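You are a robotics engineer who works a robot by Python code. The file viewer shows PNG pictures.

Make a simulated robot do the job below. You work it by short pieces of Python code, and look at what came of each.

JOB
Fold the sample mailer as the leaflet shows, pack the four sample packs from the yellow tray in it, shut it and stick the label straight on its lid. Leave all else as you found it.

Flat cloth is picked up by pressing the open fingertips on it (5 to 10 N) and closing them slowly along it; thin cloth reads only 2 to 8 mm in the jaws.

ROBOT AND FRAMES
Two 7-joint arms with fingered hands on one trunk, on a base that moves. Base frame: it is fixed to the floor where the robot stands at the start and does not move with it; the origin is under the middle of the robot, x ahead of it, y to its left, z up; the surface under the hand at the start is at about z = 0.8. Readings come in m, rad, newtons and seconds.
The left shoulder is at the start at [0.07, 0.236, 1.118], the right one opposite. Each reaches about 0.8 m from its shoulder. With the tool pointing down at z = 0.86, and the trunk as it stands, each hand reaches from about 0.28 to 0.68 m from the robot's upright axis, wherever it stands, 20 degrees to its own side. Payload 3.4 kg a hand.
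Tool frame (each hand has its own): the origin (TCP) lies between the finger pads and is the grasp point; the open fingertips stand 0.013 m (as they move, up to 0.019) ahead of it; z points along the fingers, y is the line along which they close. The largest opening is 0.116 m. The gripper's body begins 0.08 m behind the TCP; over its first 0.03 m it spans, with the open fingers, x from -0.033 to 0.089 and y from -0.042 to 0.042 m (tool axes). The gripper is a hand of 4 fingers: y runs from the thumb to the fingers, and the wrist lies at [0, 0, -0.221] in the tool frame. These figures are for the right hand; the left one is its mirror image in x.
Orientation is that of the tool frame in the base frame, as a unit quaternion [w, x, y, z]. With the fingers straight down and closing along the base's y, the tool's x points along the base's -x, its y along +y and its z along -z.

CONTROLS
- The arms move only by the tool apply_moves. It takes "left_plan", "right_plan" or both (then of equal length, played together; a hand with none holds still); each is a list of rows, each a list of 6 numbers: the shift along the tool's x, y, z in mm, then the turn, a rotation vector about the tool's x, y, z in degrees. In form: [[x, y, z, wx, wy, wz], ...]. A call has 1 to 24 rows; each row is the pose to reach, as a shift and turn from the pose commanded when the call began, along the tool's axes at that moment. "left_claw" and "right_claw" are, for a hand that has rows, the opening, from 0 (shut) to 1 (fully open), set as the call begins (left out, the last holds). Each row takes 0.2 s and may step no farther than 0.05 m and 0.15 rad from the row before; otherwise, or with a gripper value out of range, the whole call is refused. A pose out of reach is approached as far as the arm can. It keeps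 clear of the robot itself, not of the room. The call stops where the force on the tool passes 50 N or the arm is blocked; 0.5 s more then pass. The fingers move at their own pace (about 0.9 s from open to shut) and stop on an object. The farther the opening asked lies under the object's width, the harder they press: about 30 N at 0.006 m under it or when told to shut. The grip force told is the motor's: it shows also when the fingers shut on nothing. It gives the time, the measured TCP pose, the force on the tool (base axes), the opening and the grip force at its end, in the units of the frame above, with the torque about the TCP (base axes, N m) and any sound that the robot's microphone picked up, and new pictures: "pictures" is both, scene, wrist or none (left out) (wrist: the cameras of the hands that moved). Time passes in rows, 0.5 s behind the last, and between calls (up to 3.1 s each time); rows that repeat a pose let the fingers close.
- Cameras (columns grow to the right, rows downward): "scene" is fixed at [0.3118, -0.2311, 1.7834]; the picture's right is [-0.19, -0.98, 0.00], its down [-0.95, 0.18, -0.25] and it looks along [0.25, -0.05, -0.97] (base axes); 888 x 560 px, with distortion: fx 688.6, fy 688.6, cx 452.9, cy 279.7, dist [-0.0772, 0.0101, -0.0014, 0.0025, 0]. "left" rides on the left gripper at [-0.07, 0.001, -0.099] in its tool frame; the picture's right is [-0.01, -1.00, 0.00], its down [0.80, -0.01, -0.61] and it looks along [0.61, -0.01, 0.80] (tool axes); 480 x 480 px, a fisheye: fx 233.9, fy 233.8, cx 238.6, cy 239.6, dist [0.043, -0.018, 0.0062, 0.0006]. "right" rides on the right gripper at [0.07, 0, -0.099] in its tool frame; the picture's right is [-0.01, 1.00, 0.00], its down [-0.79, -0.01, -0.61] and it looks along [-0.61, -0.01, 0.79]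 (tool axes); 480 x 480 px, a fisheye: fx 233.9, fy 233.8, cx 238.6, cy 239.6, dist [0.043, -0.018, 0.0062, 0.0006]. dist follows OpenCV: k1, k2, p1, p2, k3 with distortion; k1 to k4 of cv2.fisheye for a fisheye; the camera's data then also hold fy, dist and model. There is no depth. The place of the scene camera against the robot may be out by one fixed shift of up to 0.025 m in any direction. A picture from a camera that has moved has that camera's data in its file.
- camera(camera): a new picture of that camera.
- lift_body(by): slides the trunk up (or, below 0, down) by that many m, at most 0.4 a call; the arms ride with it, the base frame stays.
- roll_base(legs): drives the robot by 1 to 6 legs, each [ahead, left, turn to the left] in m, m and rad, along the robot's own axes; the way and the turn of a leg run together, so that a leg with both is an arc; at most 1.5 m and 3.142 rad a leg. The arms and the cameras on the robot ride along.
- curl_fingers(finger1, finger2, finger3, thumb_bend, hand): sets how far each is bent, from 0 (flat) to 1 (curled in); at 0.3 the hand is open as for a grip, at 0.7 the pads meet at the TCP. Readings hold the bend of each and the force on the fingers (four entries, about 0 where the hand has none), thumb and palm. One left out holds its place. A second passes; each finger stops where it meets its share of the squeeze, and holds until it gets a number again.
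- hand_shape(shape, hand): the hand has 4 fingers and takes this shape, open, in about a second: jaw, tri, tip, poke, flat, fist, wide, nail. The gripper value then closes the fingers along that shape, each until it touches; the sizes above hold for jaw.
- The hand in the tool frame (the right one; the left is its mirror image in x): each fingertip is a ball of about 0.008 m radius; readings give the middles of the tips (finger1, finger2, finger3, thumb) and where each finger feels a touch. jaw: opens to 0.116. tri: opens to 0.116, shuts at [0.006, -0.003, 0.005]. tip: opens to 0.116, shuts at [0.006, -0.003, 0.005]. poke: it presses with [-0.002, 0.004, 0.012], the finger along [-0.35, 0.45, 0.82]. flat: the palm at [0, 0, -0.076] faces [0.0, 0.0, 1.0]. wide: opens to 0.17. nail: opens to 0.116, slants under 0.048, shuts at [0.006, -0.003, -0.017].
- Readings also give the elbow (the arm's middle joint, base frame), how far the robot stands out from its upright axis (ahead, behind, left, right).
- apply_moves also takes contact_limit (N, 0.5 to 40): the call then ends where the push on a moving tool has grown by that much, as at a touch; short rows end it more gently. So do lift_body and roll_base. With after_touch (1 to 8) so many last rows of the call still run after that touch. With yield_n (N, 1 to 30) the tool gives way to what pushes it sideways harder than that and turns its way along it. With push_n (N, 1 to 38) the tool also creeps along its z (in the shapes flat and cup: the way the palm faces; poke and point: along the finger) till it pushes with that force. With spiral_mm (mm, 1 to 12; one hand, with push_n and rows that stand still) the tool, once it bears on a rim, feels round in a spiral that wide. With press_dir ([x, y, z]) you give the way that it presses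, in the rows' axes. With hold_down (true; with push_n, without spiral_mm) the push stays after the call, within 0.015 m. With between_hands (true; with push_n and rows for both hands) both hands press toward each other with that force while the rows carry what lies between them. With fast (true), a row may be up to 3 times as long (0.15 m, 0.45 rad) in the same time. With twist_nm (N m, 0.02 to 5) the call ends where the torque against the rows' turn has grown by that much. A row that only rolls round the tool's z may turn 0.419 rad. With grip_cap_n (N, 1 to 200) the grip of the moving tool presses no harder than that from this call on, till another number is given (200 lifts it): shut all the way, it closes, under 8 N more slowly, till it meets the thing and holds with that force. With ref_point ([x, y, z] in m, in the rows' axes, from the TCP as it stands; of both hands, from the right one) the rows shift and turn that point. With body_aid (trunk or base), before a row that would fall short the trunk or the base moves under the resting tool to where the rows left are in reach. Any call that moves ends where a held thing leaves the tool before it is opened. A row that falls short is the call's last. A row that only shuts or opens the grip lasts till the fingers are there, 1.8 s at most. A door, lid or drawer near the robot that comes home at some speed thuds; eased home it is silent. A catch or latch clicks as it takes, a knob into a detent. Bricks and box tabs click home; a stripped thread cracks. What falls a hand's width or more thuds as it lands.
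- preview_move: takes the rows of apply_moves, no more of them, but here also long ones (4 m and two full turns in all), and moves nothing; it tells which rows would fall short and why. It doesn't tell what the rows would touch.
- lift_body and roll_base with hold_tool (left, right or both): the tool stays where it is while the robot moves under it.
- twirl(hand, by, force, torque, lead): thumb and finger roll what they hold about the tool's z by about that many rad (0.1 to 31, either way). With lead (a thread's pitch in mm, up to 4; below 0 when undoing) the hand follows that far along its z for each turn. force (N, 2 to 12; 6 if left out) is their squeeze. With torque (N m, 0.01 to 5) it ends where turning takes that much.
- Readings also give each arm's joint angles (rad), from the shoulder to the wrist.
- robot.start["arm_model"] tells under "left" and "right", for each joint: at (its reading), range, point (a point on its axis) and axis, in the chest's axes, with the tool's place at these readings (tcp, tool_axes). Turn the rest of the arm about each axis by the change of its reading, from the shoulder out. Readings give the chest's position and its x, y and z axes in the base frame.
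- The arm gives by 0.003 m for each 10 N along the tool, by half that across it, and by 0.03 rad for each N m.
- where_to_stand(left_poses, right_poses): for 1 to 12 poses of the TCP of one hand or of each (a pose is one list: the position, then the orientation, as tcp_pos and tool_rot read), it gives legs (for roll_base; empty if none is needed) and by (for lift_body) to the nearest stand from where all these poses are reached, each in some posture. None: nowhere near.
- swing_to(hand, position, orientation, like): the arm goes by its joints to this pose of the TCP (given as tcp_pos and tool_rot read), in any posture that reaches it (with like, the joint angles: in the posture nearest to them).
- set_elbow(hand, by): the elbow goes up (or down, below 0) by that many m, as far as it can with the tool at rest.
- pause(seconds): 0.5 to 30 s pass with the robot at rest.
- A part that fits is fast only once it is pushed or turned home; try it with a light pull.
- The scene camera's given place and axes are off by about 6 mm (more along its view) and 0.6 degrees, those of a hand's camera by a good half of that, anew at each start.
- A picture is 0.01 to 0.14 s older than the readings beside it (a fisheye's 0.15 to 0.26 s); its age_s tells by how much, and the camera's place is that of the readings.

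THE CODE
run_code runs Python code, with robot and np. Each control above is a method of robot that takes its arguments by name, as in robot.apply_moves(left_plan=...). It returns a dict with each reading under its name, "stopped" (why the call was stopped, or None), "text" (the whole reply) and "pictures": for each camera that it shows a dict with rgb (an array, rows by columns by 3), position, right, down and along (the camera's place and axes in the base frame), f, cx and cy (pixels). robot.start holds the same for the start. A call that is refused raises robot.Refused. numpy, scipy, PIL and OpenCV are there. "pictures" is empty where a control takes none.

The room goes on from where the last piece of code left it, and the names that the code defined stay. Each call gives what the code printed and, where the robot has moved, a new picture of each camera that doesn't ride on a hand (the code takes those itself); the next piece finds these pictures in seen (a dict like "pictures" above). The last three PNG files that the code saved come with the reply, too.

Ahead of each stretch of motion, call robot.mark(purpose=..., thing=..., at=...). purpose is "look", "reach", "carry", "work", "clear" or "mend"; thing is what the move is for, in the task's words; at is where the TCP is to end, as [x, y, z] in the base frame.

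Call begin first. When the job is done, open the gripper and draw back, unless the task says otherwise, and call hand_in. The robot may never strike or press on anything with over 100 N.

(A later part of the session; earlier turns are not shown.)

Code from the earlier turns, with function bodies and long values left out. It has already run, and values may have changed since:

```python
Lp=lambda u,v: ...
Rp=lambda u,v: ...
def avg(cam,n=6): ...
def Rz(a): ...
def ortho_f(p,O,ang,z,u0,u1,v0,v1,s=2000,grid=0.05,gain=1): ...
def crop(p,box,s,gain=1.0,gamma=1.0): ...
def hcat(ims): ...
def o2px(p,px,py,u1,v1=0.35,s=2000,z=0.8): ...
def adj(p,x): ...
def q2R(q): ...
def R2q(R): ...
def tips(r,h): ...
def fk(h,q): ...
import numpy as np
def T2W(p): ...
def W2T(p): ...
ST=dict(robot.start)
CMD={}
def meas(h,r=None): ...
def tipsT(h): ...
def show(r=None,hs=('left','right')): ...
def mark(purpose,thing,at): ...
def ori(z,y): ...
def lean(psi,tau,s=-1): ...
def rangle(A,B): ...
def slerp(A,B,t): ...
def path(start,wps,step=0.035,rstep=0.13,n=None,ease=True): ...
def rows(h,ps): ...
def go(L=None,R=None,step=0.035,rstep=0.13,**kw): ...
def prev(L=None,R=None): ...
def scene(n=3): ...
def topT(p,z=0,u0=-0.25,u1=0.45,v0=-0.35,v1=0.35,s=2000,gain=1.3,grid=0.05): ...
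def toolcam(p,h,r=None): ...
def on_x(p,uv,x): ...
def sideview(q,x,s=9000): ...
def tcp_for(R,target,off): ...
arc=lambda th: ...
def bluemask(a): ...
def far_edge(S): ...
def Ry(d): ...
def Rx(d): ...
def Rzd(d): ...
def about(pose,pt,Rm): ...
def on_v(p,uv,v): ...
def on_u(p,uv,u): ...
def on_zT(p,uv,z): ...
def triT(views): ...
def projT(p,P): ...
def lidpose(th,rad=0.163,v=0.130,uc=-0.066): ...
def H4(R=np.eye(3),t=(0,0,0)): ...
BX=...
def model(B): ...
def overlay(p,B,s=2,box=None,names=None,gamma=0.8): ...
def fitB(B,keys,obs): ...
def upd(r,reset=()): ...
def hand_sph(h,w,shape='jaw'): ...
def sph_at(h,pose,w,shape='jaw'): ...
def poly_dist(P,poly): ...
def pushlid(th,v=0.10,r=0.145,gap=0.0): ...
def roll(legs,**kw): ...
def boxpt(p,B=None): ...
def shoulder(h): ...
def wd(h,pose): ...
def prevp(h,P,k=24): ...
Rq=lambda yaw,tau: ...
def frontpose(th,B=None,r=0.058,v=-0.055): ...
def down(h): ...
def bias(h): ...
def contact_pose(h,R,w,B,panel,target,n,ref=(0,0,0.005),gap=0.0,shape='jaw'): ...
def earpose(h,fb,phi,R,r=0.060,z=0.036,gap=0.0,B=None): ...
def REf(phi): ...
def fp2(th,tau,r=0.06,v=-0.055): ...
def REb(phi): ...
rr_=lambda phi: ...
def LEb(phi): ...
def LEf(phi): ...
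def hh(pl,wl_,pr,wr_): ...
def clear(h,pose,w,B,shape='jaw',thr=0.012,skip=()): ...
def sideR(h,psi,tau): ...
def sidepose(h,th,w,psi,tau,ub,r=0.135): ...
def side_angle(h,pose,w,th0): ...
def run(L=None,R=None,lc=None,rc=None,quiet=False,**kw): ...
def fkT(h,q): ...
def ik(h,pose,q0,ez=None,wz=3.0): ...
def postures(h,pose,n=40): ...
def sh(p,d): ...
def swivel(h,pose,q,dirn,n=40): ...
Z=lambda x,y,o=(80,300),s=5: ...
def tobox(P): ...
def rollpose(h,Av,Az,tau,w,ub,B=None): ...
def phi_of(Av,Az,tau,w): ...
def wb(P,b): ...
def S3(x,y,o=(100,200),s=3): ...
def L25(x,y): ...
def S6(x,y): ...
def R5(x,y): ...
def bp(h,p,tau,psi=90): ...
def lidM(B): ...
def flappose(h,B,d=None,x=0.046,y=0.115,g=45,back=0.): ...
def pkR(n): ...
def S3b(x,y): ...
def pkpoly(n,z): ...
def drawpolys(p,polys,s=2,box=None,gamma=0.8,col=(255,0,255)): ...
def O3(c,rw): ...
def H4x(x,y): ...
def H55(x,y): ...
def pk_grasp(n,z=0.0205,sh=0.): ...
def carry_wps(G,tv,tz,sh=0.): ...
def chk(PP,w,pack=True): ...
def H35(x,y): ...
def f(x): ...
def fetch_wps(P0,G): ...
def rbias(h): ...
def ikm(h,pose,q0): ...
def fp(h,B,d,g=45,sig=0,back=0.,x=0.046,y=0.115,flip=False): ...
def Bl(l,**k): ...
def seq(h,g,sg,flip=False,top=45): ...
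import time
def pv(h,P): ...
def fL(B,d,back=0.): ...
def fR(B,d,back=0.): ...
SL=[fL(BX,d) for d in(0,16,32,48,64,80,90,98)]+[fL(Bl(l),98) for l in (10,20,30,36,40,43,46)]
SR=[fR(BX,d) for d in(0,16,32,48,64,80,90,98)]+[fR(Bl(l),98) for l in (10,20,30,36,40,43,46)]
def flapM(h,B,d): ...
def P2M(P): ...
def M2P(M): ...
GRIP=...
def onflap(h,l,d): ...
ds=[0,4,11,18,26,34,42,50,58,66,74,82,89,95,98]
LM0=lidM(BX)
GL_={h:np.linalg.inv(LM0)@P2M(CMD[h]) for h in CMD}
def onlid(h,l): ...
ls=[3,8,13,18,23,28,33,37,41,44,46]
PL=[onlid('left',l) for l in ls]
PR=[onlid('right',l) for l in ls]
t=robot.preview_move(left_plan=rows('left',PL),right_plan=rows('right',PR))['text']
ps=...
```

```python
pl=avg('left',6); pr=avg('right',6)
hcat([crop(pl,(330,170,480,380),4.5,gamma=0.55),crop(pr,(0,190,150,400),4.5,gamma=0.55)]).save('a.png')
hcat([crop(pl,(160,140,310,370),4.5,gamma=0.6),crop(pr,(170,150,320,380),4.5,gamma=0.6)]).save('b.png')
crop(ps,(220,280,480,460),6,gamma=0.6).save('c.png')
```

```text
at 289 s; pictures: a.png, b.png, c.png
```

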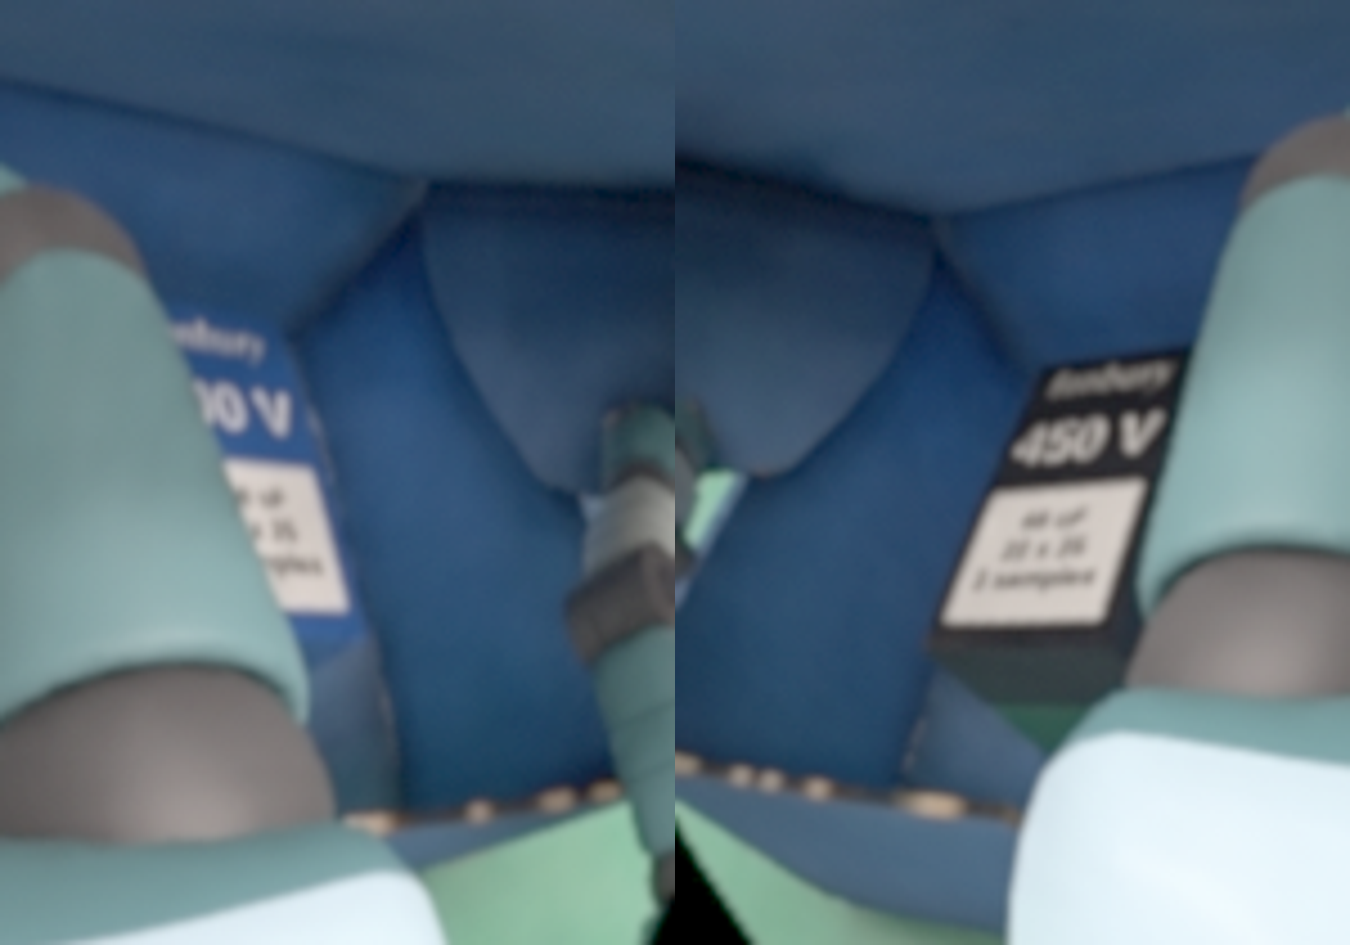

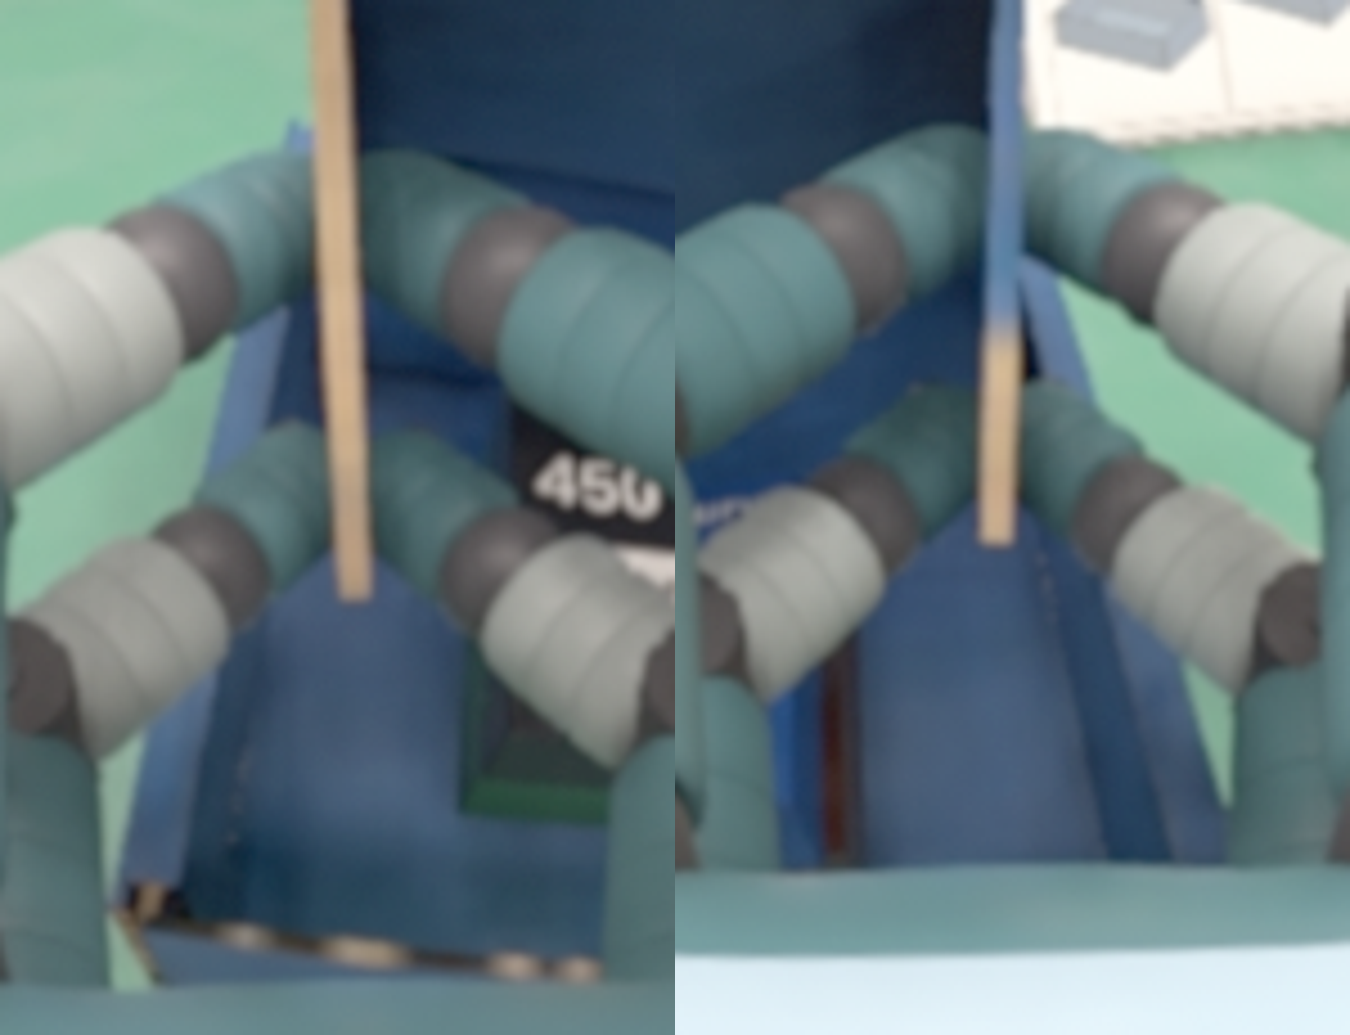

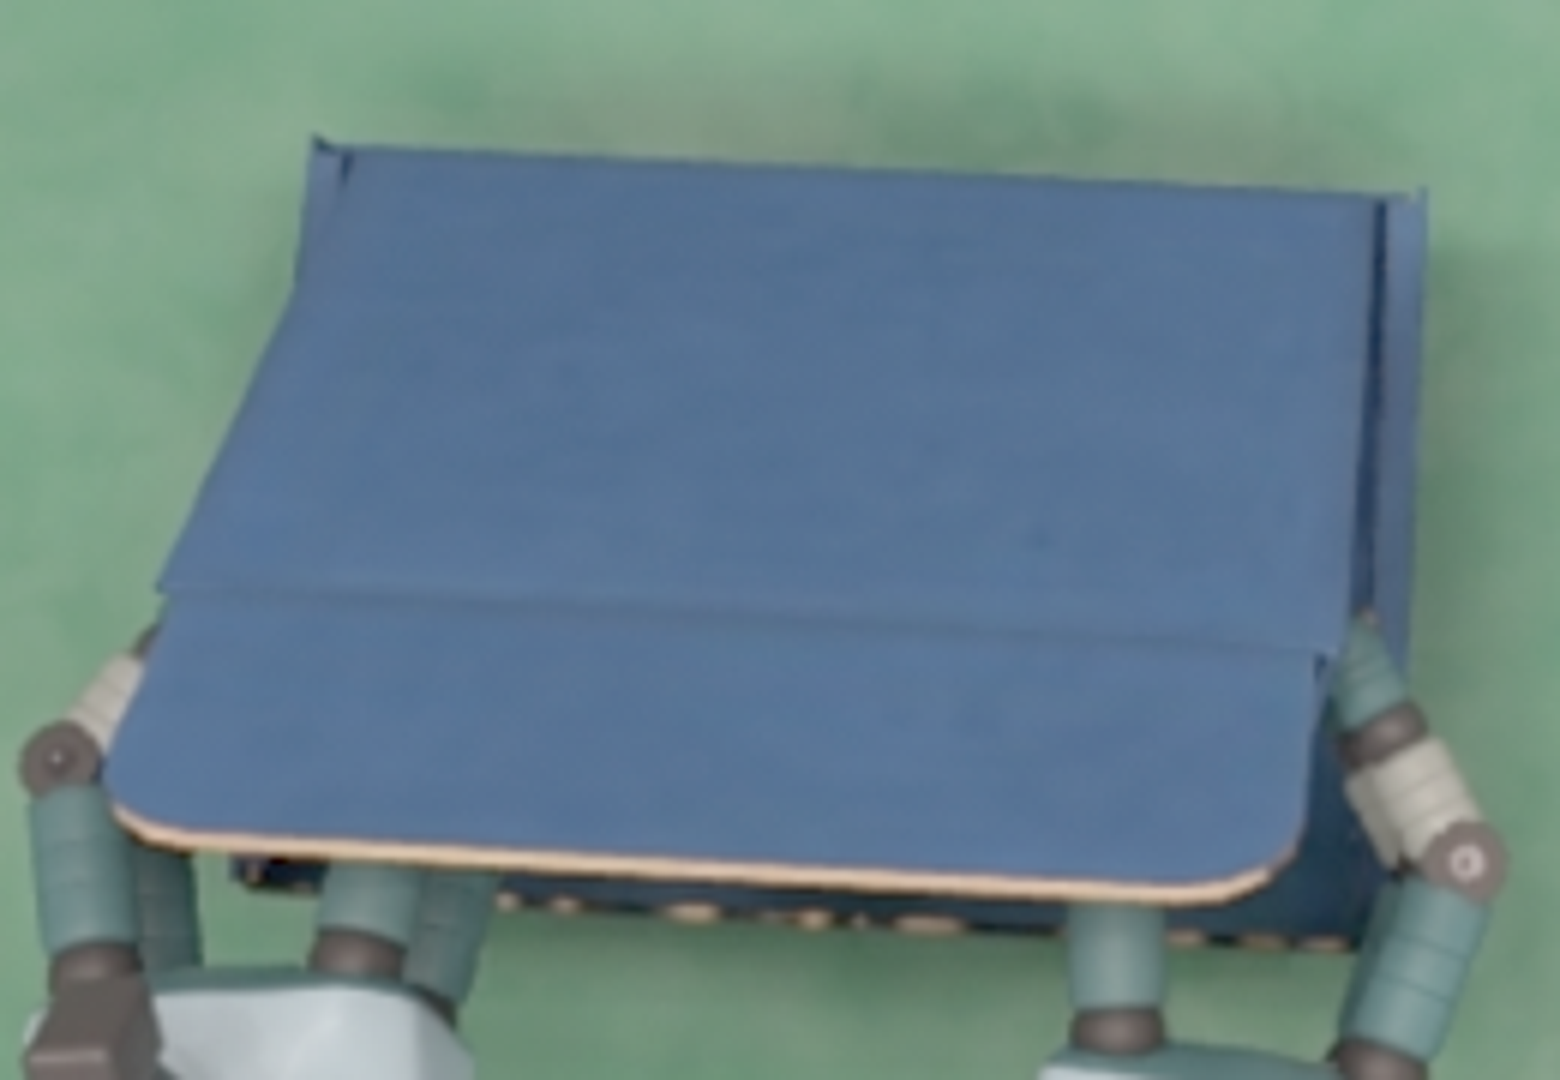

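```python
BX.update(lid=46,dL=99,dR=97)
c6=lambda x,y:np.array([220+x/6-0.5,280+y/6-0.5])
obs=[(ps,'sL',2,c6(316,137)),(ps,'sR',1,c6(1423,190)),(ps,'lid',1,c6(162,586)),(ps,'lid',2,c6(1336,652)),(ps,'sL',1,c6(237,882))]
m=model(BX); print(tobox(m['lid']).round(3),tobox(m['sL']).round(3))
fitB(BX,['u','v','a','lid'],obs)
overlay(ps,BX,5,(220,280,480,460)).save('a.png')
def tuckpt(B,r,off=0.0092,v=0.):
    M=lidM(B)@H4(np.eye(3),(.164,0,0))@H4(Ry(-B['tuck'])); return (M@np.array([r,v,-off,1]))[:3]
def lidpt(B,y,off=0.0092,v=0.): return (lidM(B)@np.array([y,v,-off,1]))[:3]
def Lori(tau): t=np.radians(tau); return Rzd(BX['a'])@ori([np.sin(t),0,-np.cos(t)],[0,1,0])
def Lat(c,tau): R=Lori(tau); return (c-R@np.array([-0.019,0,0.005]),R)
def Lt(l,t,tau,r=0.056,off=0.0092,v=0.03): return Lat(tuckpt(Bl(l,tuck=t),r,off,v),tau)
L0=BX['lid']; mL=meas('left')
W=[(mL[0]+Rzd(BX['a'])@[-0.004,0.006,0.004],mL[1]),Lat(lidpt(BX,0.165,-0.05,0.108),62),Lat(lidpt(BX,0.225,-0.035,0.075),42),Lat(lidpt(BX,0.256,-0.004,0.045),28),Lat(lidpt(BX,0.245,0.022,0.03),22),Lt(L0,0,20,off=0.014)]
PA=path(mL,W,0.03,0.13)
BX['dL']=91
for P in PA: print(tobox(P[0]).round(3),clear('left',P,0.116,BX,thr=0.015),clear('left',P,0.06,BX,thr=0.015),hh(P,0.116,meas('right'),0))
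PB=[Lt(L0,t,20+t*0.12) for t in np.arange(0,73,8)]
for P,t in zip(PB,np.arange(0,73,8)): print(t,tobox(P[0]).round(3),clear('left',P,0.116,Bl(L0,tuck=t),thr=0.015),hh(P,0.116,meas('right'),0),clear('right',meas('right'),0,Bl(L0,tuck=t),thr=0.02,skip=('dR',)))
CMD['left']=mL
print(len(PA)); prevp('left',PA+PB)
```

```text
[[ 0.085  0.118  0.08 ]
 [-0.031  0.118  0.196]
 [-0.031 -0.117  0.196]
 [ 0.085 -0.117  0.08 ]] [[-0.085  0.128  0.001]
 [-0.085  0.128  0.08 ]
 [ 0.084  0.128  0.08 ]
 [ 0.084  0.128  0.001]]
{'u': np.float64(-0.0824), 'v': np.float64(-0.0755), 'a': np.float64(1.0152), 'lid': np.float64(47.0121)} [ 0.4  0.4 -0.7  0.4 -0.3  0.3  0.7 -0.3 -0.1 -0.8]
[-0.048  0.113  0.134] {} {} 0.094
[-0.067  0.11   0.14 ] {} {} 0.092
[-0.086  0.105  0.15 ] {} {} 0.09
[-0.099  0.093  0.171] {} {} 0.079
[-0.112  0.081  0.192] {} {} 0.068
[-0.119  0.067  0.215] {} {} 0.063
[-0.121  0.051  0.24 ] {'tuck': (9, 30)} {'tuck': (9, 30)} 0.067
[-0.108  0.037  0.257] {'tuck': (9, 30)} {'tuck': (9, 30)} 0.061
[-0.089  0.03   0.251] {'tuck': (8, 20)} {'tuck': (8, 20)} 0.056
[-0.083  0.03   0.241] {'tuck': (5, 20)} {'tuck': (5, 30)} 0.054
0 [-0.087  0.03   0.238] {'tuck': (0, 20)} 0.052 {'front': (17, 25), 'lid': (19, 10), 'efR': (19, 25), 'sR': (15, 25), 's1R': (16, 25), 's2R': (18, 23)}
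8 [-0.093  0.03   0.232] {'tuck': (0, 20)} 0.048 {'front': (17, 25), 'lid': (19, 10), 'efR': (19, 25), 'sR': (15, 25), 's1R': (16, 25), 's2R': (18, 23)}
16 [-0.098  0.03   0.226] {'tuck': (0, 20)} 0.046 {'front': (17, 25), 'lid': (19, 10), 'efR': (19, 25), 'sR': (15, 25), 's1R': (16, 25), 's2R': (18, 23)}
24 [-0.102  0.03   0.219] {'tuck': (0, 20)} 0.043 {'front': (17, 25), 'lid': (19, 10), 'tuck': (16, 40), 'efR': (19, 25), 'sR': (15, 25), 's1R': (16, 25), 's2R': (18, 23)}
32 [-0.105  0.03   0.211] {'tuck': (0, 30)} 0.036 {'front': (17, 25), 'lid': (19, 10), 'tuck': (11, 40), 'efR': (19, 25), 'sR': (15, 25), 's1R': (16, 25), 's2R': (18, 23)}
40 [-0.108  0.03   0.204] {'tuck': (0, 30)} 0.03 {'front': (17, 25), 'lid': (19, 10), 'tuck': (9, 40), 'efR': (19, 25), 'sR': (15, 25), 's1R': (16, 25), 's2R': (18, 23)}
48 [-0.109  0.03   0.195] {'tuck': (0, 20)} 0.025 {'front': (17, 25), 'lid': (19, 10), 'tuck': (12, 40), 'efR': (19, 25), 'sR': (15, 25), 's1R': (16, 25), 's2R': (18, 23)}
56 [-0.109  0.03   0.187] {'tuck': (0, 20)} 0.02 {'front': (17, 25), 'lid': (19, 10), 'tuck': (15, 16), 'efR': (19, 25), 'sR': (15, 25), 's1R': (16, 25), 's2R': (18, 23)}
64 [-0.108  0.03   0.179] {'tuck': (0, 20)} 0.017 {'front': (17, 25), 'lid': (19, 10), 'tuck': (5, 16), 'efR': (19, 25), 'sR': (15, 25), 's1R': (16, 25), 's2R': (18, 23)}
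72 [-0.106  0.03   0.171] {'tuck': (0, 20)} 0.015 {'front': (17, 25), 'lid': (19, 10), 'tuck': (-4, 16), 'efR': (19, 25), 'sR': (15, 25), 's1R': (16, 25), 's2R': (18, 23)}
10
left hand would fall short: row 2, 3, 4, 5, 6, 7, 8, 9, 10, 11, 12, 13, 14, 15 (row 2: joint 3, 4, 5 at its end (1 is at the shoulder); short by 0.022 m and 0.122 rad; another posture of the arm reaches the last pose; with body_aid the robot looks for a place from which the rows are in reach)
at 289 s; pictures: scene, a.png
```

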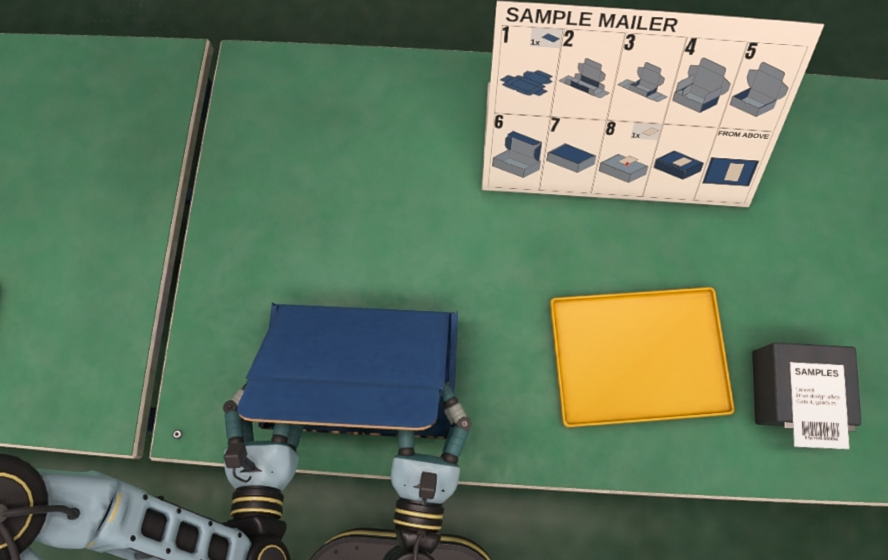

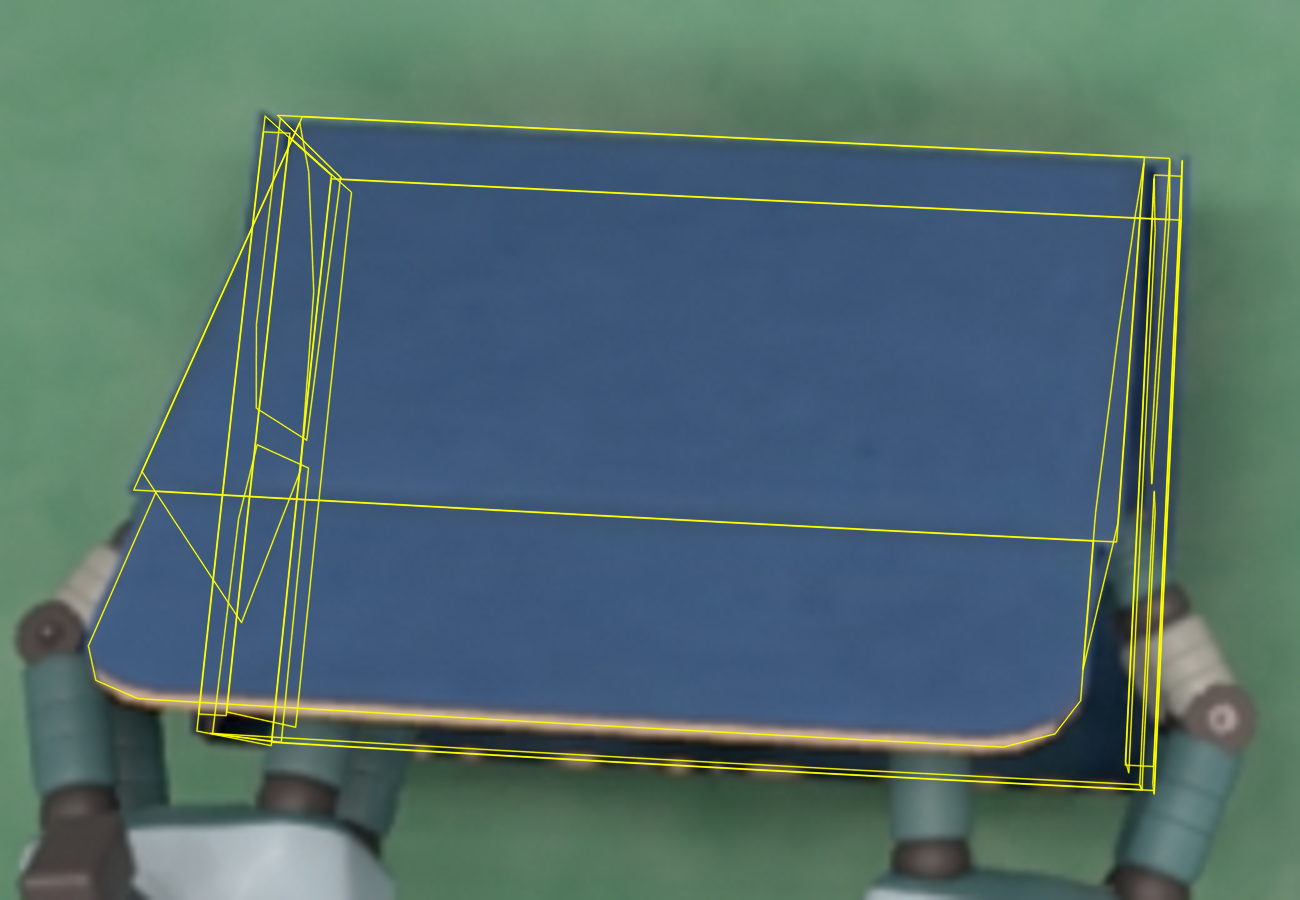

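```python
print(shoulder('left'),shoulder('right'),ST['trunk travel left (down, up)'])
PC=[Lt(47,85,30),Lt(56,97,33),Lt(66,105,35,r=0.054),Lt(70,103,35,r=0.053)]
qL=np.array(ST['left_joint angles']); qR=np.array(ST['right_joint angles']); mR=meas('right')
t0=time.time()
for du,dz in((0,0),(0,0.08),(0,0.15),(0.05,0),(0.05,0.08),(0.09,0),(0.09,0.08)):
    sh=np.array([du,0,-dz]); q=qL; out=[]
    for P in [mL]+PA[1::2]+PB[::3]+PC:
        q,e,el,mg=ikm('left',(P[0]+sh,P[1]),q); out.append(mg if e<0.05 else -e)
    qr,e,el2,mg=ikm('right',(mR[0]+sh,mR[1]),qR)
    print(du,dz,out,q.round(2),'| R',e,mg,qr.round(2),el2.round(2))
print(time.time()-t0)
```

```text
[-0.5145  0.1219  0.3214] [-0.5172 -0.3503  0.3216] [-0.629, 0.311]
0 0 [0.0, -2.15, -3.3, -0.25, 0.31, 0.45, 0.43, 0.31, 0.23, 0.18, 0.18, 0.14, 0.14, 0.14] [ 2.15  0.32 -2.24  2.37 -2.1   1.15  0.62] | R 0.0 0.23 [-0.15  0.17 -0.79  2.16 -1.27 -0.94  2.77] [-0.54 -0.38  0.05]
0 0.08 [-1.71, -1.18, -1.81, -0.98, 0.21, 0.36, 0.35, 0.25, 0.19, 0.18, 0.19, 0.2, 0.24, 0.25] [ 1.72  0.39 -2.21  2.26 -2.44  1.33  0.59] | R 0.72 0.0 [-0.35  0.   -0.62  1.97 -1.57 -0.66  3.  ] [-0.59 -0.33  0.06]
0 0.15 [-3.19, -2.72, 0.0, 0.0, 0.19, 0.35, 0.34, 0.26, 0.23, 0.25, 0.27, 0.3, 0.27, 0.24] [ 1.53  0.32 -2.3   2.1  -2.62  1.29  0.65] | R 3.23 0.0 [-0.38 -0.06 -0.53  1.84 -1.57 -0.55  3.  ] [-0.59 -0.32  0.06]
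0.05 0 [-0.12, 0.01, -0.1, 0.14, 0.48, 0.62, 0.61, 0.48, 0.39, 0.35, 0.34, 0.3, 0.3, 0.3] [ 1.98  0.45 -2.14  2.22 -2.14  1.2   0.38] | R 0.0 0.25 [-0.01  0.13 -0.72  2.03 -1.16 -0.9   2.75] [-0.5  -0.37  0.05]
0.05 0.08 [-1.75, -1.17, 0.07, 0.11, 0.38, 0.54, 0.53, 0.42, 0.36, 0.34, 0.36, 0.35, 0.39, 0.39] [ 1.71  0.42 -2.18  2.11 -2.4   1.22  0.44] | R 0.35 0.0 [-0.23 -0.11 -0.51  1.83 -1.57 -0.55  3.  ] [-0.55 -0.31  0.05]
0.09 0 [-0.14, 0.01, 0.13, 0.28, 0.62, 0.63, 0.63, 0.64, 0.54, 0.49, 0.49, 0.44, 0.44, 0.44] [ 1.94  0.45 -2.13  2.08 -2.12  1.15  0.26] | R 0.0 0.26 [ 0.09  0.08 -0.67  1.91 -1.1  -0.86  2.75] [-0.47 -0.35  0.05]
0.09 0.08 [-1.69, -1.06, 0.2, 0.25, 0.53, 0.68, 0.67, 0.58, 0.51, 0.49, 0.5, 0.46, 0.41, 0.4] [ 1.71  0.41 -2.16  1.98 -2.36  1.14  0.34] | R 0.23 0.0 [-0.12 -0.17 -0.44  1.7  -1.56 -0.5   3.  ] [-0.52 -0.29  0.05]
10.629144191741943
at 289 s; pictures: none, as the robot has not moved
```

```python
def Lp(y,x,v,tau,yaw=0):
    R=Rzd(yaw)@Lori(tau); return (lidpt(BX,y,-x,v),R)
print((np.linalg.inv(lidM(BX))@np.r_[mL[0],1]).round(4))
def Wl(k):
    if k==0: return [Lp(0.128,0.050,0.100,70,8),Lp(0.145,0.052,0.086,60,9),Lp(0.17,0.053,0.072,48,9),Lp(0.21,0.048,0.055,36,7),Lp(0.25,0.028,0.04,26,3),Lat(lidpt(BX,0.25,0.02,0.03),21),Lt(L0,0,20,off=0.014)]
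    if k==1: return [Lp(0.126,0.050,0.102,70,10),Lp(0.14,0.054,0.09,59,14),Lp(0.165,0.056,0.075,46,15),Lp(0.21,0.05,0.055,33,12),Lp(0.25,0.028,0.04,24,5),Lat(lidpt(BX,0.25,0.02,0.03),20),Lt(L0,0,20,off=0.014)]
    if k==2: return [Lp(0.126,0.050,0.098,69,6),Lp(0.14,0.054,0.08,58,6),Lp(0.165,0.056,0.065,45,6),Lp(0.21,0.05,0.045,32,5),Lp(0.25,0.028,0.035,24,3),Lat(lidpt(BX,0.25,0.02,0.03),20),Lt(L0,0,20,off=0.014)]
for k in range(3):
    PA=path(mL,Wl(k),0.03,0.13,ease=False); print(k,len(PA)); prevp('left',PA+PB)
    print([(wd('left',P),clear('left',P,0.116,BX,thr=0.012),hh(P,0.116,mR,0)) for P in PA])
```

```text
[0.1213 0.1081 0.0501 1.    ]
0 10
every row is in reach
[(0.252, {'tuck': (5, 40)}, 0.072), (0.246, {'tuck': (2, 40)}, 0.074), (0.245, {'tuck': (8, 40)}, 0.065), (0.248, {}, 0.059), (0.254, {'tuck': (10, 34)}, 0.051), (0.266, {'tuck': (6, 34)}, 0.044), (0.284, {'tuck': (1, 32)}, 0.05), (0.31, {'tuck': (-4, 30)}, 0.054), (0.34, {}, 0.06), (0.346, {'tuck': (5, 20)}, 0.054)]
1 10
every row is in reach
[(0.257, {'tuck': (4, 40)}, 0.067), (0.257, {'tuck': (-2, 40)}, 0.07), (0.259, {'tuck': (0, 40)}, 0.07), (0.263, {'tuck': (10, 40)}, 0.062), (0.268, {'tuck': (9, 34)}, 0.054), (0.277, {'tuck': (2, 34)}, 0.047), (0.291, {'tuck': (0, 32)}, 0.048), (0.313, {'tuck': (-6, 30)}, 0.054), (0.343, {}, 0.061), (0.346, {'tuck': (5, 20)}, 0.054)]
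2 10
every row is in reach
[(0.249, {'tuck': (3, 40)}, 0.078), (0.246, {'tuck': (-3, 40)}, 0.07), (0.247, {'tuck': (1, 40)}, 0.059), (0.252, {'tuck': (10, 40)}, 0.053), (0.26, {}, 0.044), (0.275, {'tuck': (6, 34)}, 0.035), (0.292, {'tuck': (3, 32)}, 0.043), (0.314, {'tuck': (-4, 30)}, 0.051), (0.343, {}, 0.06), (0.346, {'tuck': (5, 20)}, 0.054)]
at 289 s; pictures: scene
```

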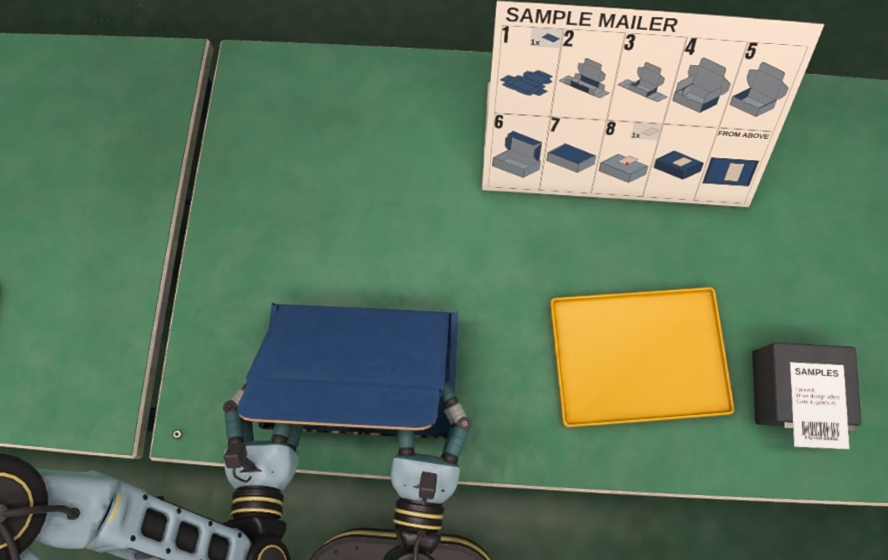

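```python
WA=[Lp(0.132,0.052,0.100,71,10),Lp(0.15,0.056,0.086,63,12),Lp(0.175,0.06,0.072,53,13),Lp(0.215,0.058,0.056,39,10),Lp(0.255,0.04,0.042,27,5),Lp(0.272,0.018,0.034,21,2),Lat(lidpt(BX,0.248,0.022,0.03),19),Lt(L0,0,20,off=0.014)]
PA=path(mL,WA,0.028,0.125,ease=False); print(len(PA)); prevp('left',PA+PB)
for P in path(mL,WA,0.012,0.06,ease=False): print(wd('left',P),clear('left',P,0.116,BX,thr=0.012),clear('left',P,0.06,BX,thr=0.012),hh(P,0.116,mR,0))
```

```text
11
every row is in reach
0.252 {} {} 0.073
0.254 {'tuck': (11, 40)} {'tuck': (11, 40)} 0.065
0.251 {'tuck': (11, 40)} {'tuck': (11, 40), 'dL': (7, 0)} 0.065
0.249 {'tuck': (12, 40)} {'tuck': (12, 40), 'dL': (5, 0)} 0.068
0.248 {} {'dL': (9, 20)} 0.068
0.246 {} {} 0.064
0.246 {} {} 0.059
0.246 {} {} 0.056
0.246 {} {} 0.053
0.248 {} {} 0.05
0.251 {} {} 0.046
0.255 {} {} 0.043
0.262 {} {} 0.043
0.269 {'tuck': (11, 32)} {} 0.047
0.278 {'tuck': (11, 31)} {} 0.051
0.289 {'tuck': (10, 30)} {'tuck': (12, 30)} 0.054
0.302 {'tuck': (8, 30)} {'tuck': (10, 30)} 0.054
0.316 {} {} 0.057
0.329 {'tuck': (11, 30)} {'tuck': (12, 30)} 0.058
0.342 {} {} 0.06
0.348 {} {} 0.059
0.347 {'tuck': (8, 30)} {'tuck': (8, 30)} 0.056
0.346 {'tuck': (5, 20)} {'tuck': (5, 30)} 0.054
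at 289 s; pictures: scene
```

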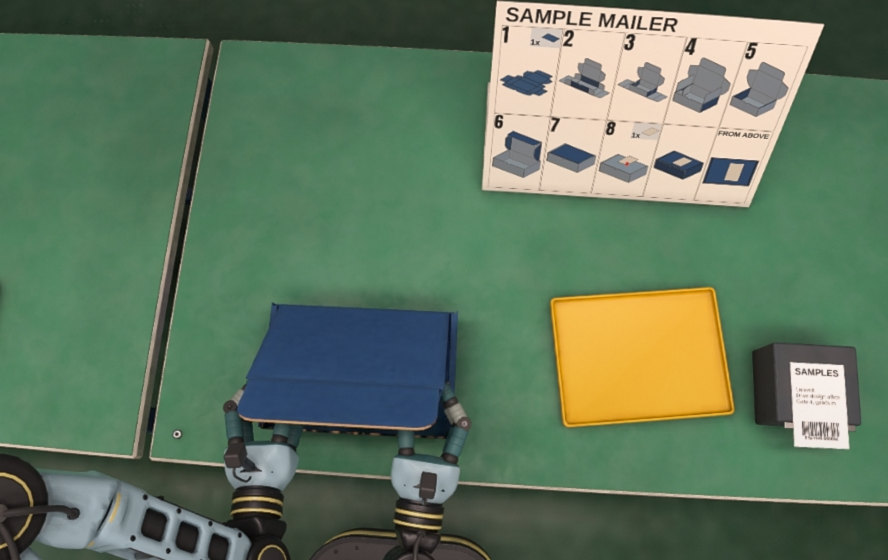

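```python
CMD['left']=mL
PA=path(mL,WA[:-1],0.028,0.125,ease=False)
mark('reach','tuck flap',PA[-1][0])
r=run(L=[mL]*3+PA,lc=1.0)
show(None,('right',))
pl=avg('left',3); pl=avg('left',3); pr=avg('right',3); ps=scene(4)
hcat([overlay(pl,BX,2),overlay(pr,BX,2)]).save('a.png'); overlay(ps,BX,5,(200,280,480,500),gamma=0.6).save('b.png')
```

```text
{'stopped': None, 'time': 293.8, "left joints allow a turn about the tool's z of": [2.793, -3.491]}
left p [-0.1789 -0.048   0.2661] z [ 0.33  0.01 -0.94] y [-0.02  1.    0.  ] F [-0.8  0.2  0.1] w 0.1158 g 0.0 ff [0.0, 0.0, 0.0, 0.0, 0.0, 0.1] err [ 1.9 -0.7 -0.5]
   q [2.19, 0.595, -1.653, 2.07, -1.33, 1.539, -0.087] elb [-0.313  0.248  0.459]
right p [-0.1131 -0.1848  0.1289] z [ 1.   -0.08 -0.  ] y [-0.08 -0.99 -0.09] F [-1.1 -2.   1.6] w 0.0 g 29.9 ff [28.2, 29.8, 30.9, 0.0, 26.0, 0.0] err [-3.7 -1.5 -1.4]
   q [0.374, 0.494, -1.237, 2.169, -1.014, -1.438, 3.009] elb [-0.416 -0.456  0.091]
at 294 s; pictures: scene, a.png, b.png
```

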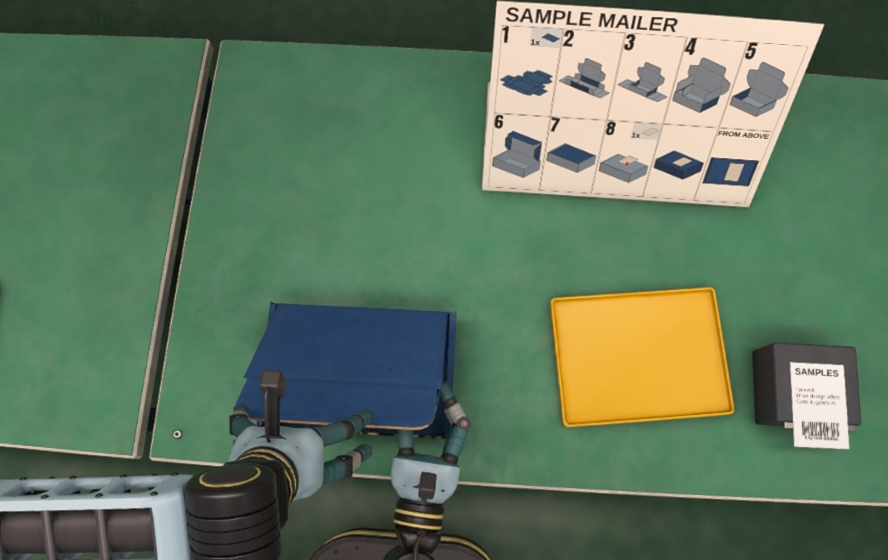

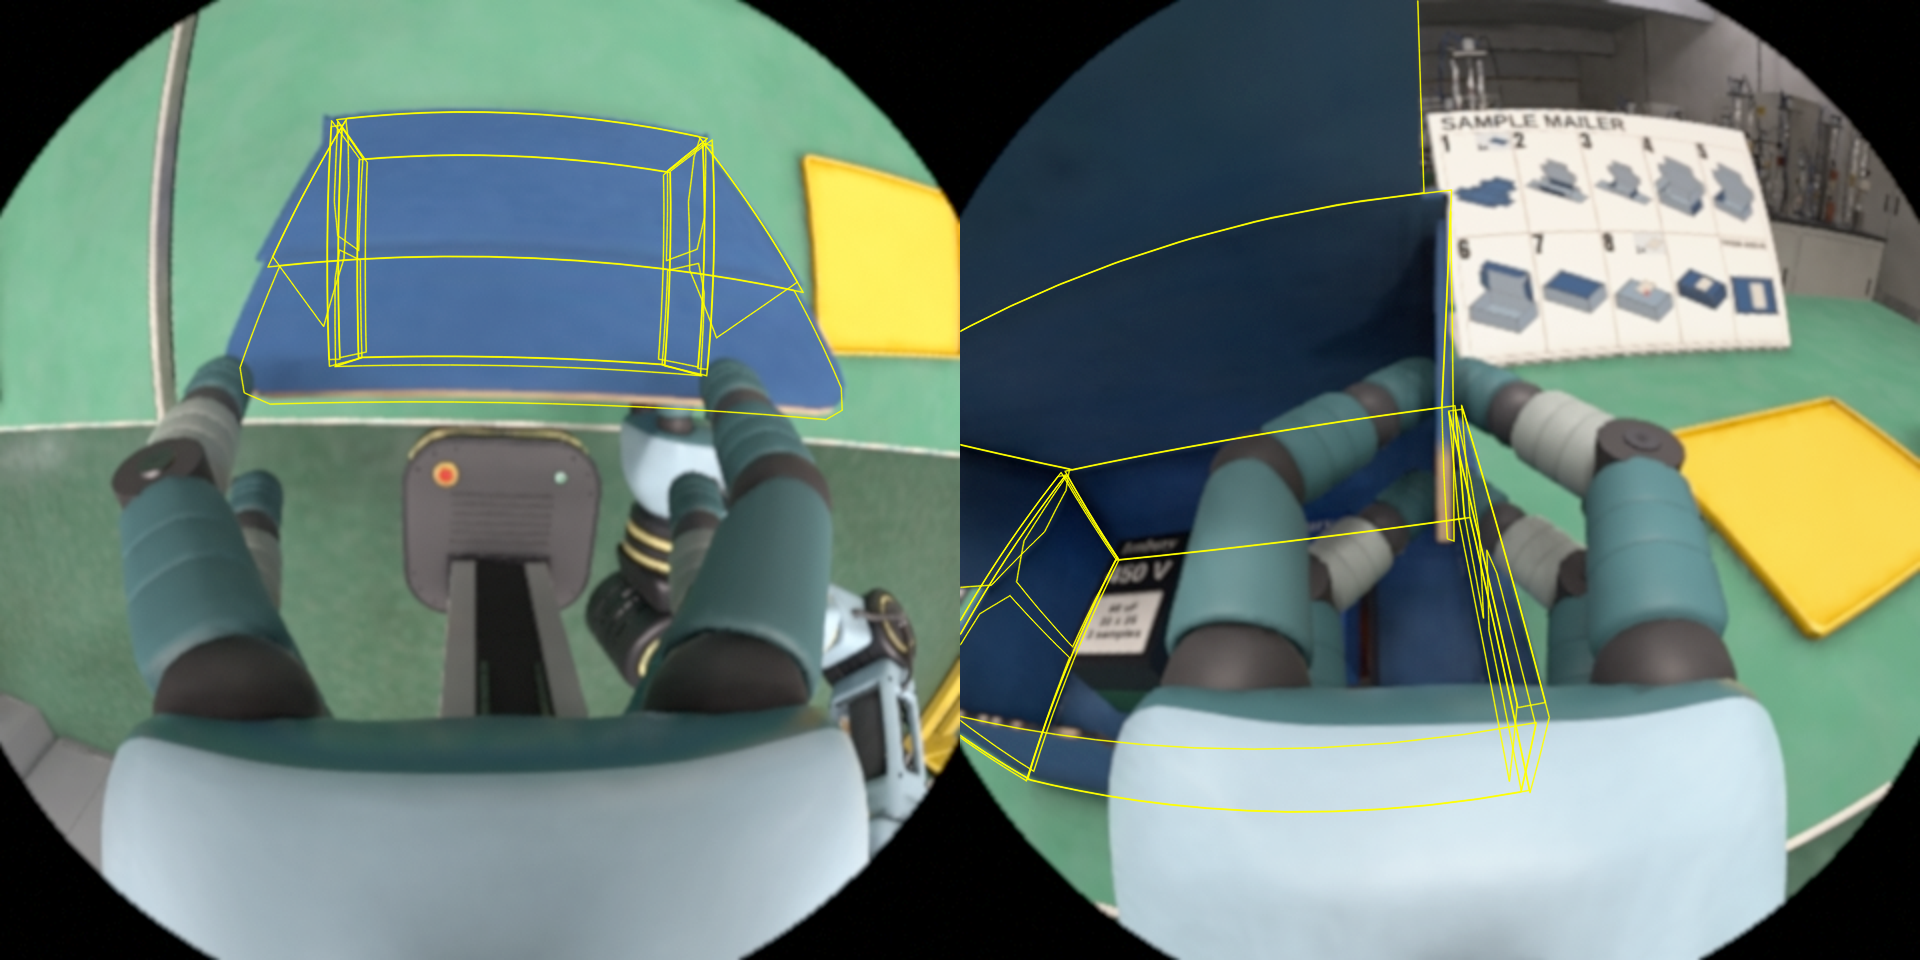

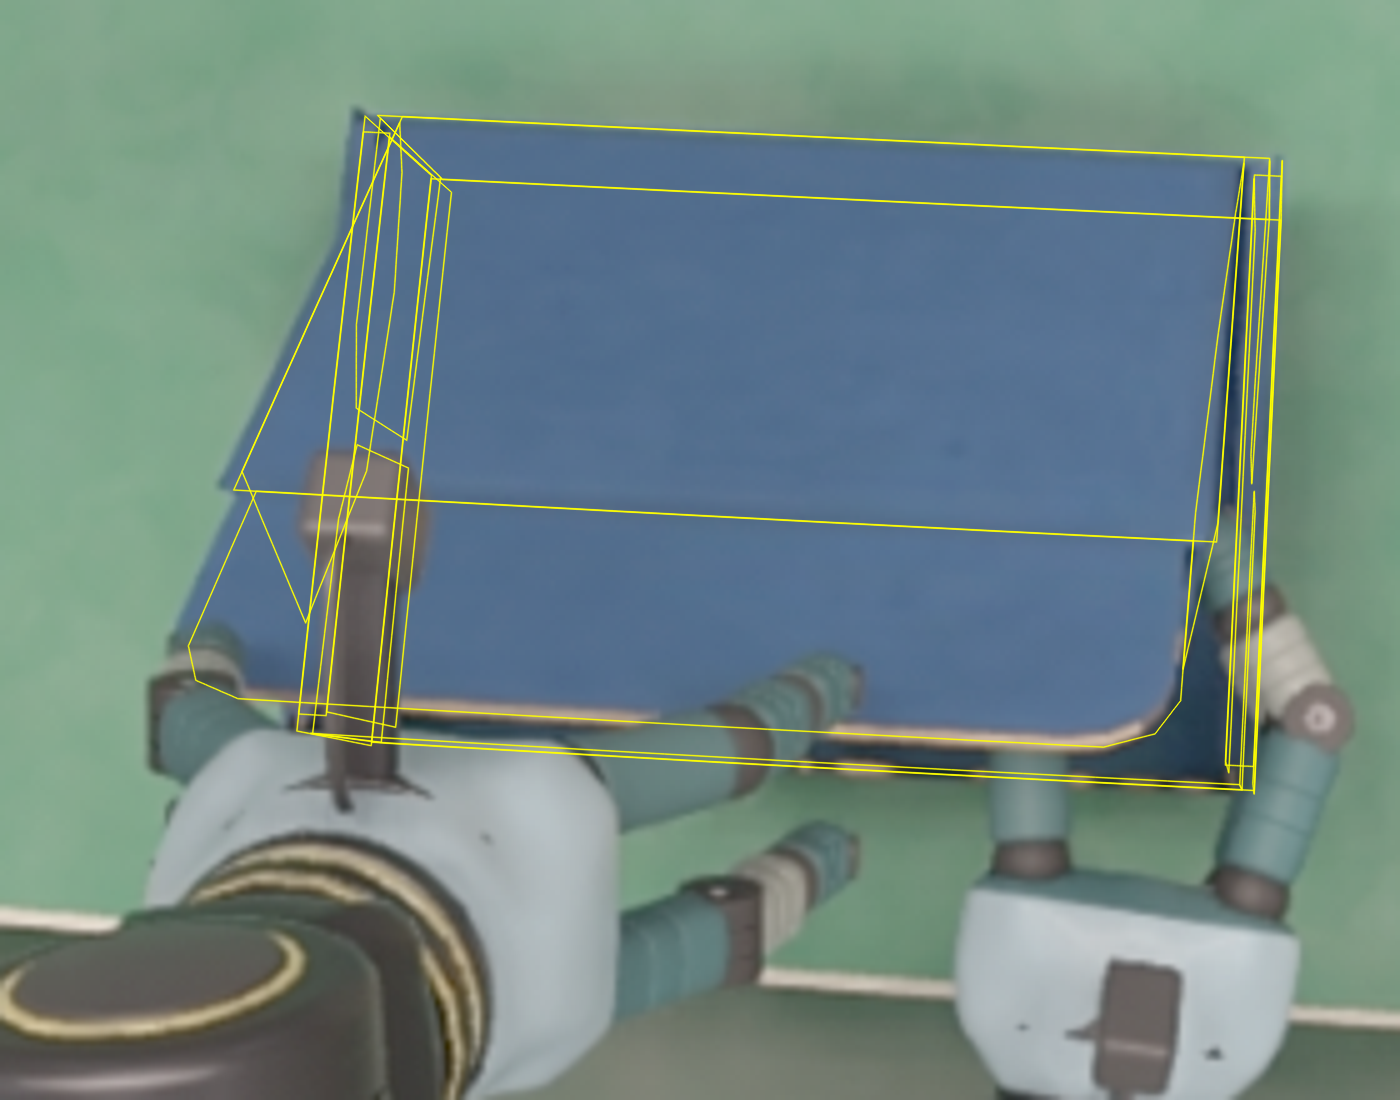

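```python
BX.update(u=-0.082,v=-0.0737,a=0.9,lid=46.7); L0=BX['lid']
CMD['left']=meas('left')
ts=[6,14,22,30,38,46,53,60,65,69]
PB=[Lt(L0,0,20,off=0.016,v=0.027)]+[Lt(L0,t,20+t*0.12,v=0.027) for t in ts]
mark('work','tuck flap',PB[-1][0])
r=run(L=PB[:6]); show(None,('right',))
if not r['stopped'] and np.linalg.norm(ST['left_contact_force'])<10:
    r=run(L=PB[6:]); show(None,('right',))
print({k:ST[k] for k in ST if 'touch' in k})
pl=avg('left',3); pl=avg('left',3); pr=avg('right',3); ps=scene(4); B=Bl(L0,tuck=69)
hcat([overlay(pl,B,2,gamma=0.65),overlay(pr,B,2,gamma=0.65)]).save('a.png'); overlay(ps,B,5,(200,280,480,500),gamma=0.6).save('b.png')
```

```text
{'stopped': None, 'time': 295.5, "left joints allow a turn about the tool's z of": [2.967, -2.967]}
left p [-0.1875 -0.0486  0.2108] z [ 0.42  0.   -0.91] y [-0.02  1.   -0.  ] F [0.6 1.1 5.9] w 0.1158 g 0.0 ff [1.7, 0.0, 0.0, 0.0, 4.2, 0.0] err [ 1.4 -0.2  4.3]
   q [2.152, 0.607, -1.756, 2.257, -1.538, 1.424, 0.091] elb [-0.308  0.252  0.452]
right p [-0.1129 -0.1849  0.1273] z [ 1.   -0.08  0.  ] y [-0.08 -0.99 -0.09] F [-0.8 -0.1 -1.2] w 0.0 g 29.9 ff [29.7, 28.8, 29.9, 0.0, 27.4, 0.0] err [-3.5 -1.5 -3. ]
   q [0.372, 0.496, -1.243, 2.162, -1.025, -1.435, 3.019] elb [-0.416 -0.459  0.087]
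{'stopped': None, 'time': 297.0, "left joints allow a turn about the tool's z of": [3.142, -2.793]}
left p [-0.1879 -0.048   0.1768] z [ 0.47  0.01 -0.88] y [-0.02  1.   -0.  ] F [0.4 1.1 5.4] w 0.1158 g 0.0 ff [1.2, 0.1, 0.1, 0.1, 3.8, 0.0] err [0.8 0.4 1.9]
   q [2.108, 0.586, -1.831, 2.335, -1.709, 1.384, 0.211] elb [-0.298  0.248  0.441]
right p [-0.1129 -0.185   0.1276] z [ 1.   -0.08  0.  ] y [-0.08 -0.99 -0.09] F [0.5 0.1 0.3] w 0.0 g 29.4 ff [29.8, 28.8, 29.8, 0.0, 27.7, 0.0] err [-3.5 -1.6 -2.7]
   q [0.372, 0.496, -1.243, 2.162, -1.026, -1.435, 3.019] elb [-0.416 -0.459  0.087]
{'left_touch': [[-0.0189, 0.0656, 0.0106], None, None, [-0.0166, -0.0667, 0.0115]], 'right_touch': [[0.0189, 0.0018, 0.0034], [-0.0189, 0.002, 0.0045], [-0.0186, -0.0015, 0.005], [0.018, -0.0007, 0.0045]]}
at 297 s; pictures: scene, a.png, b.png
```

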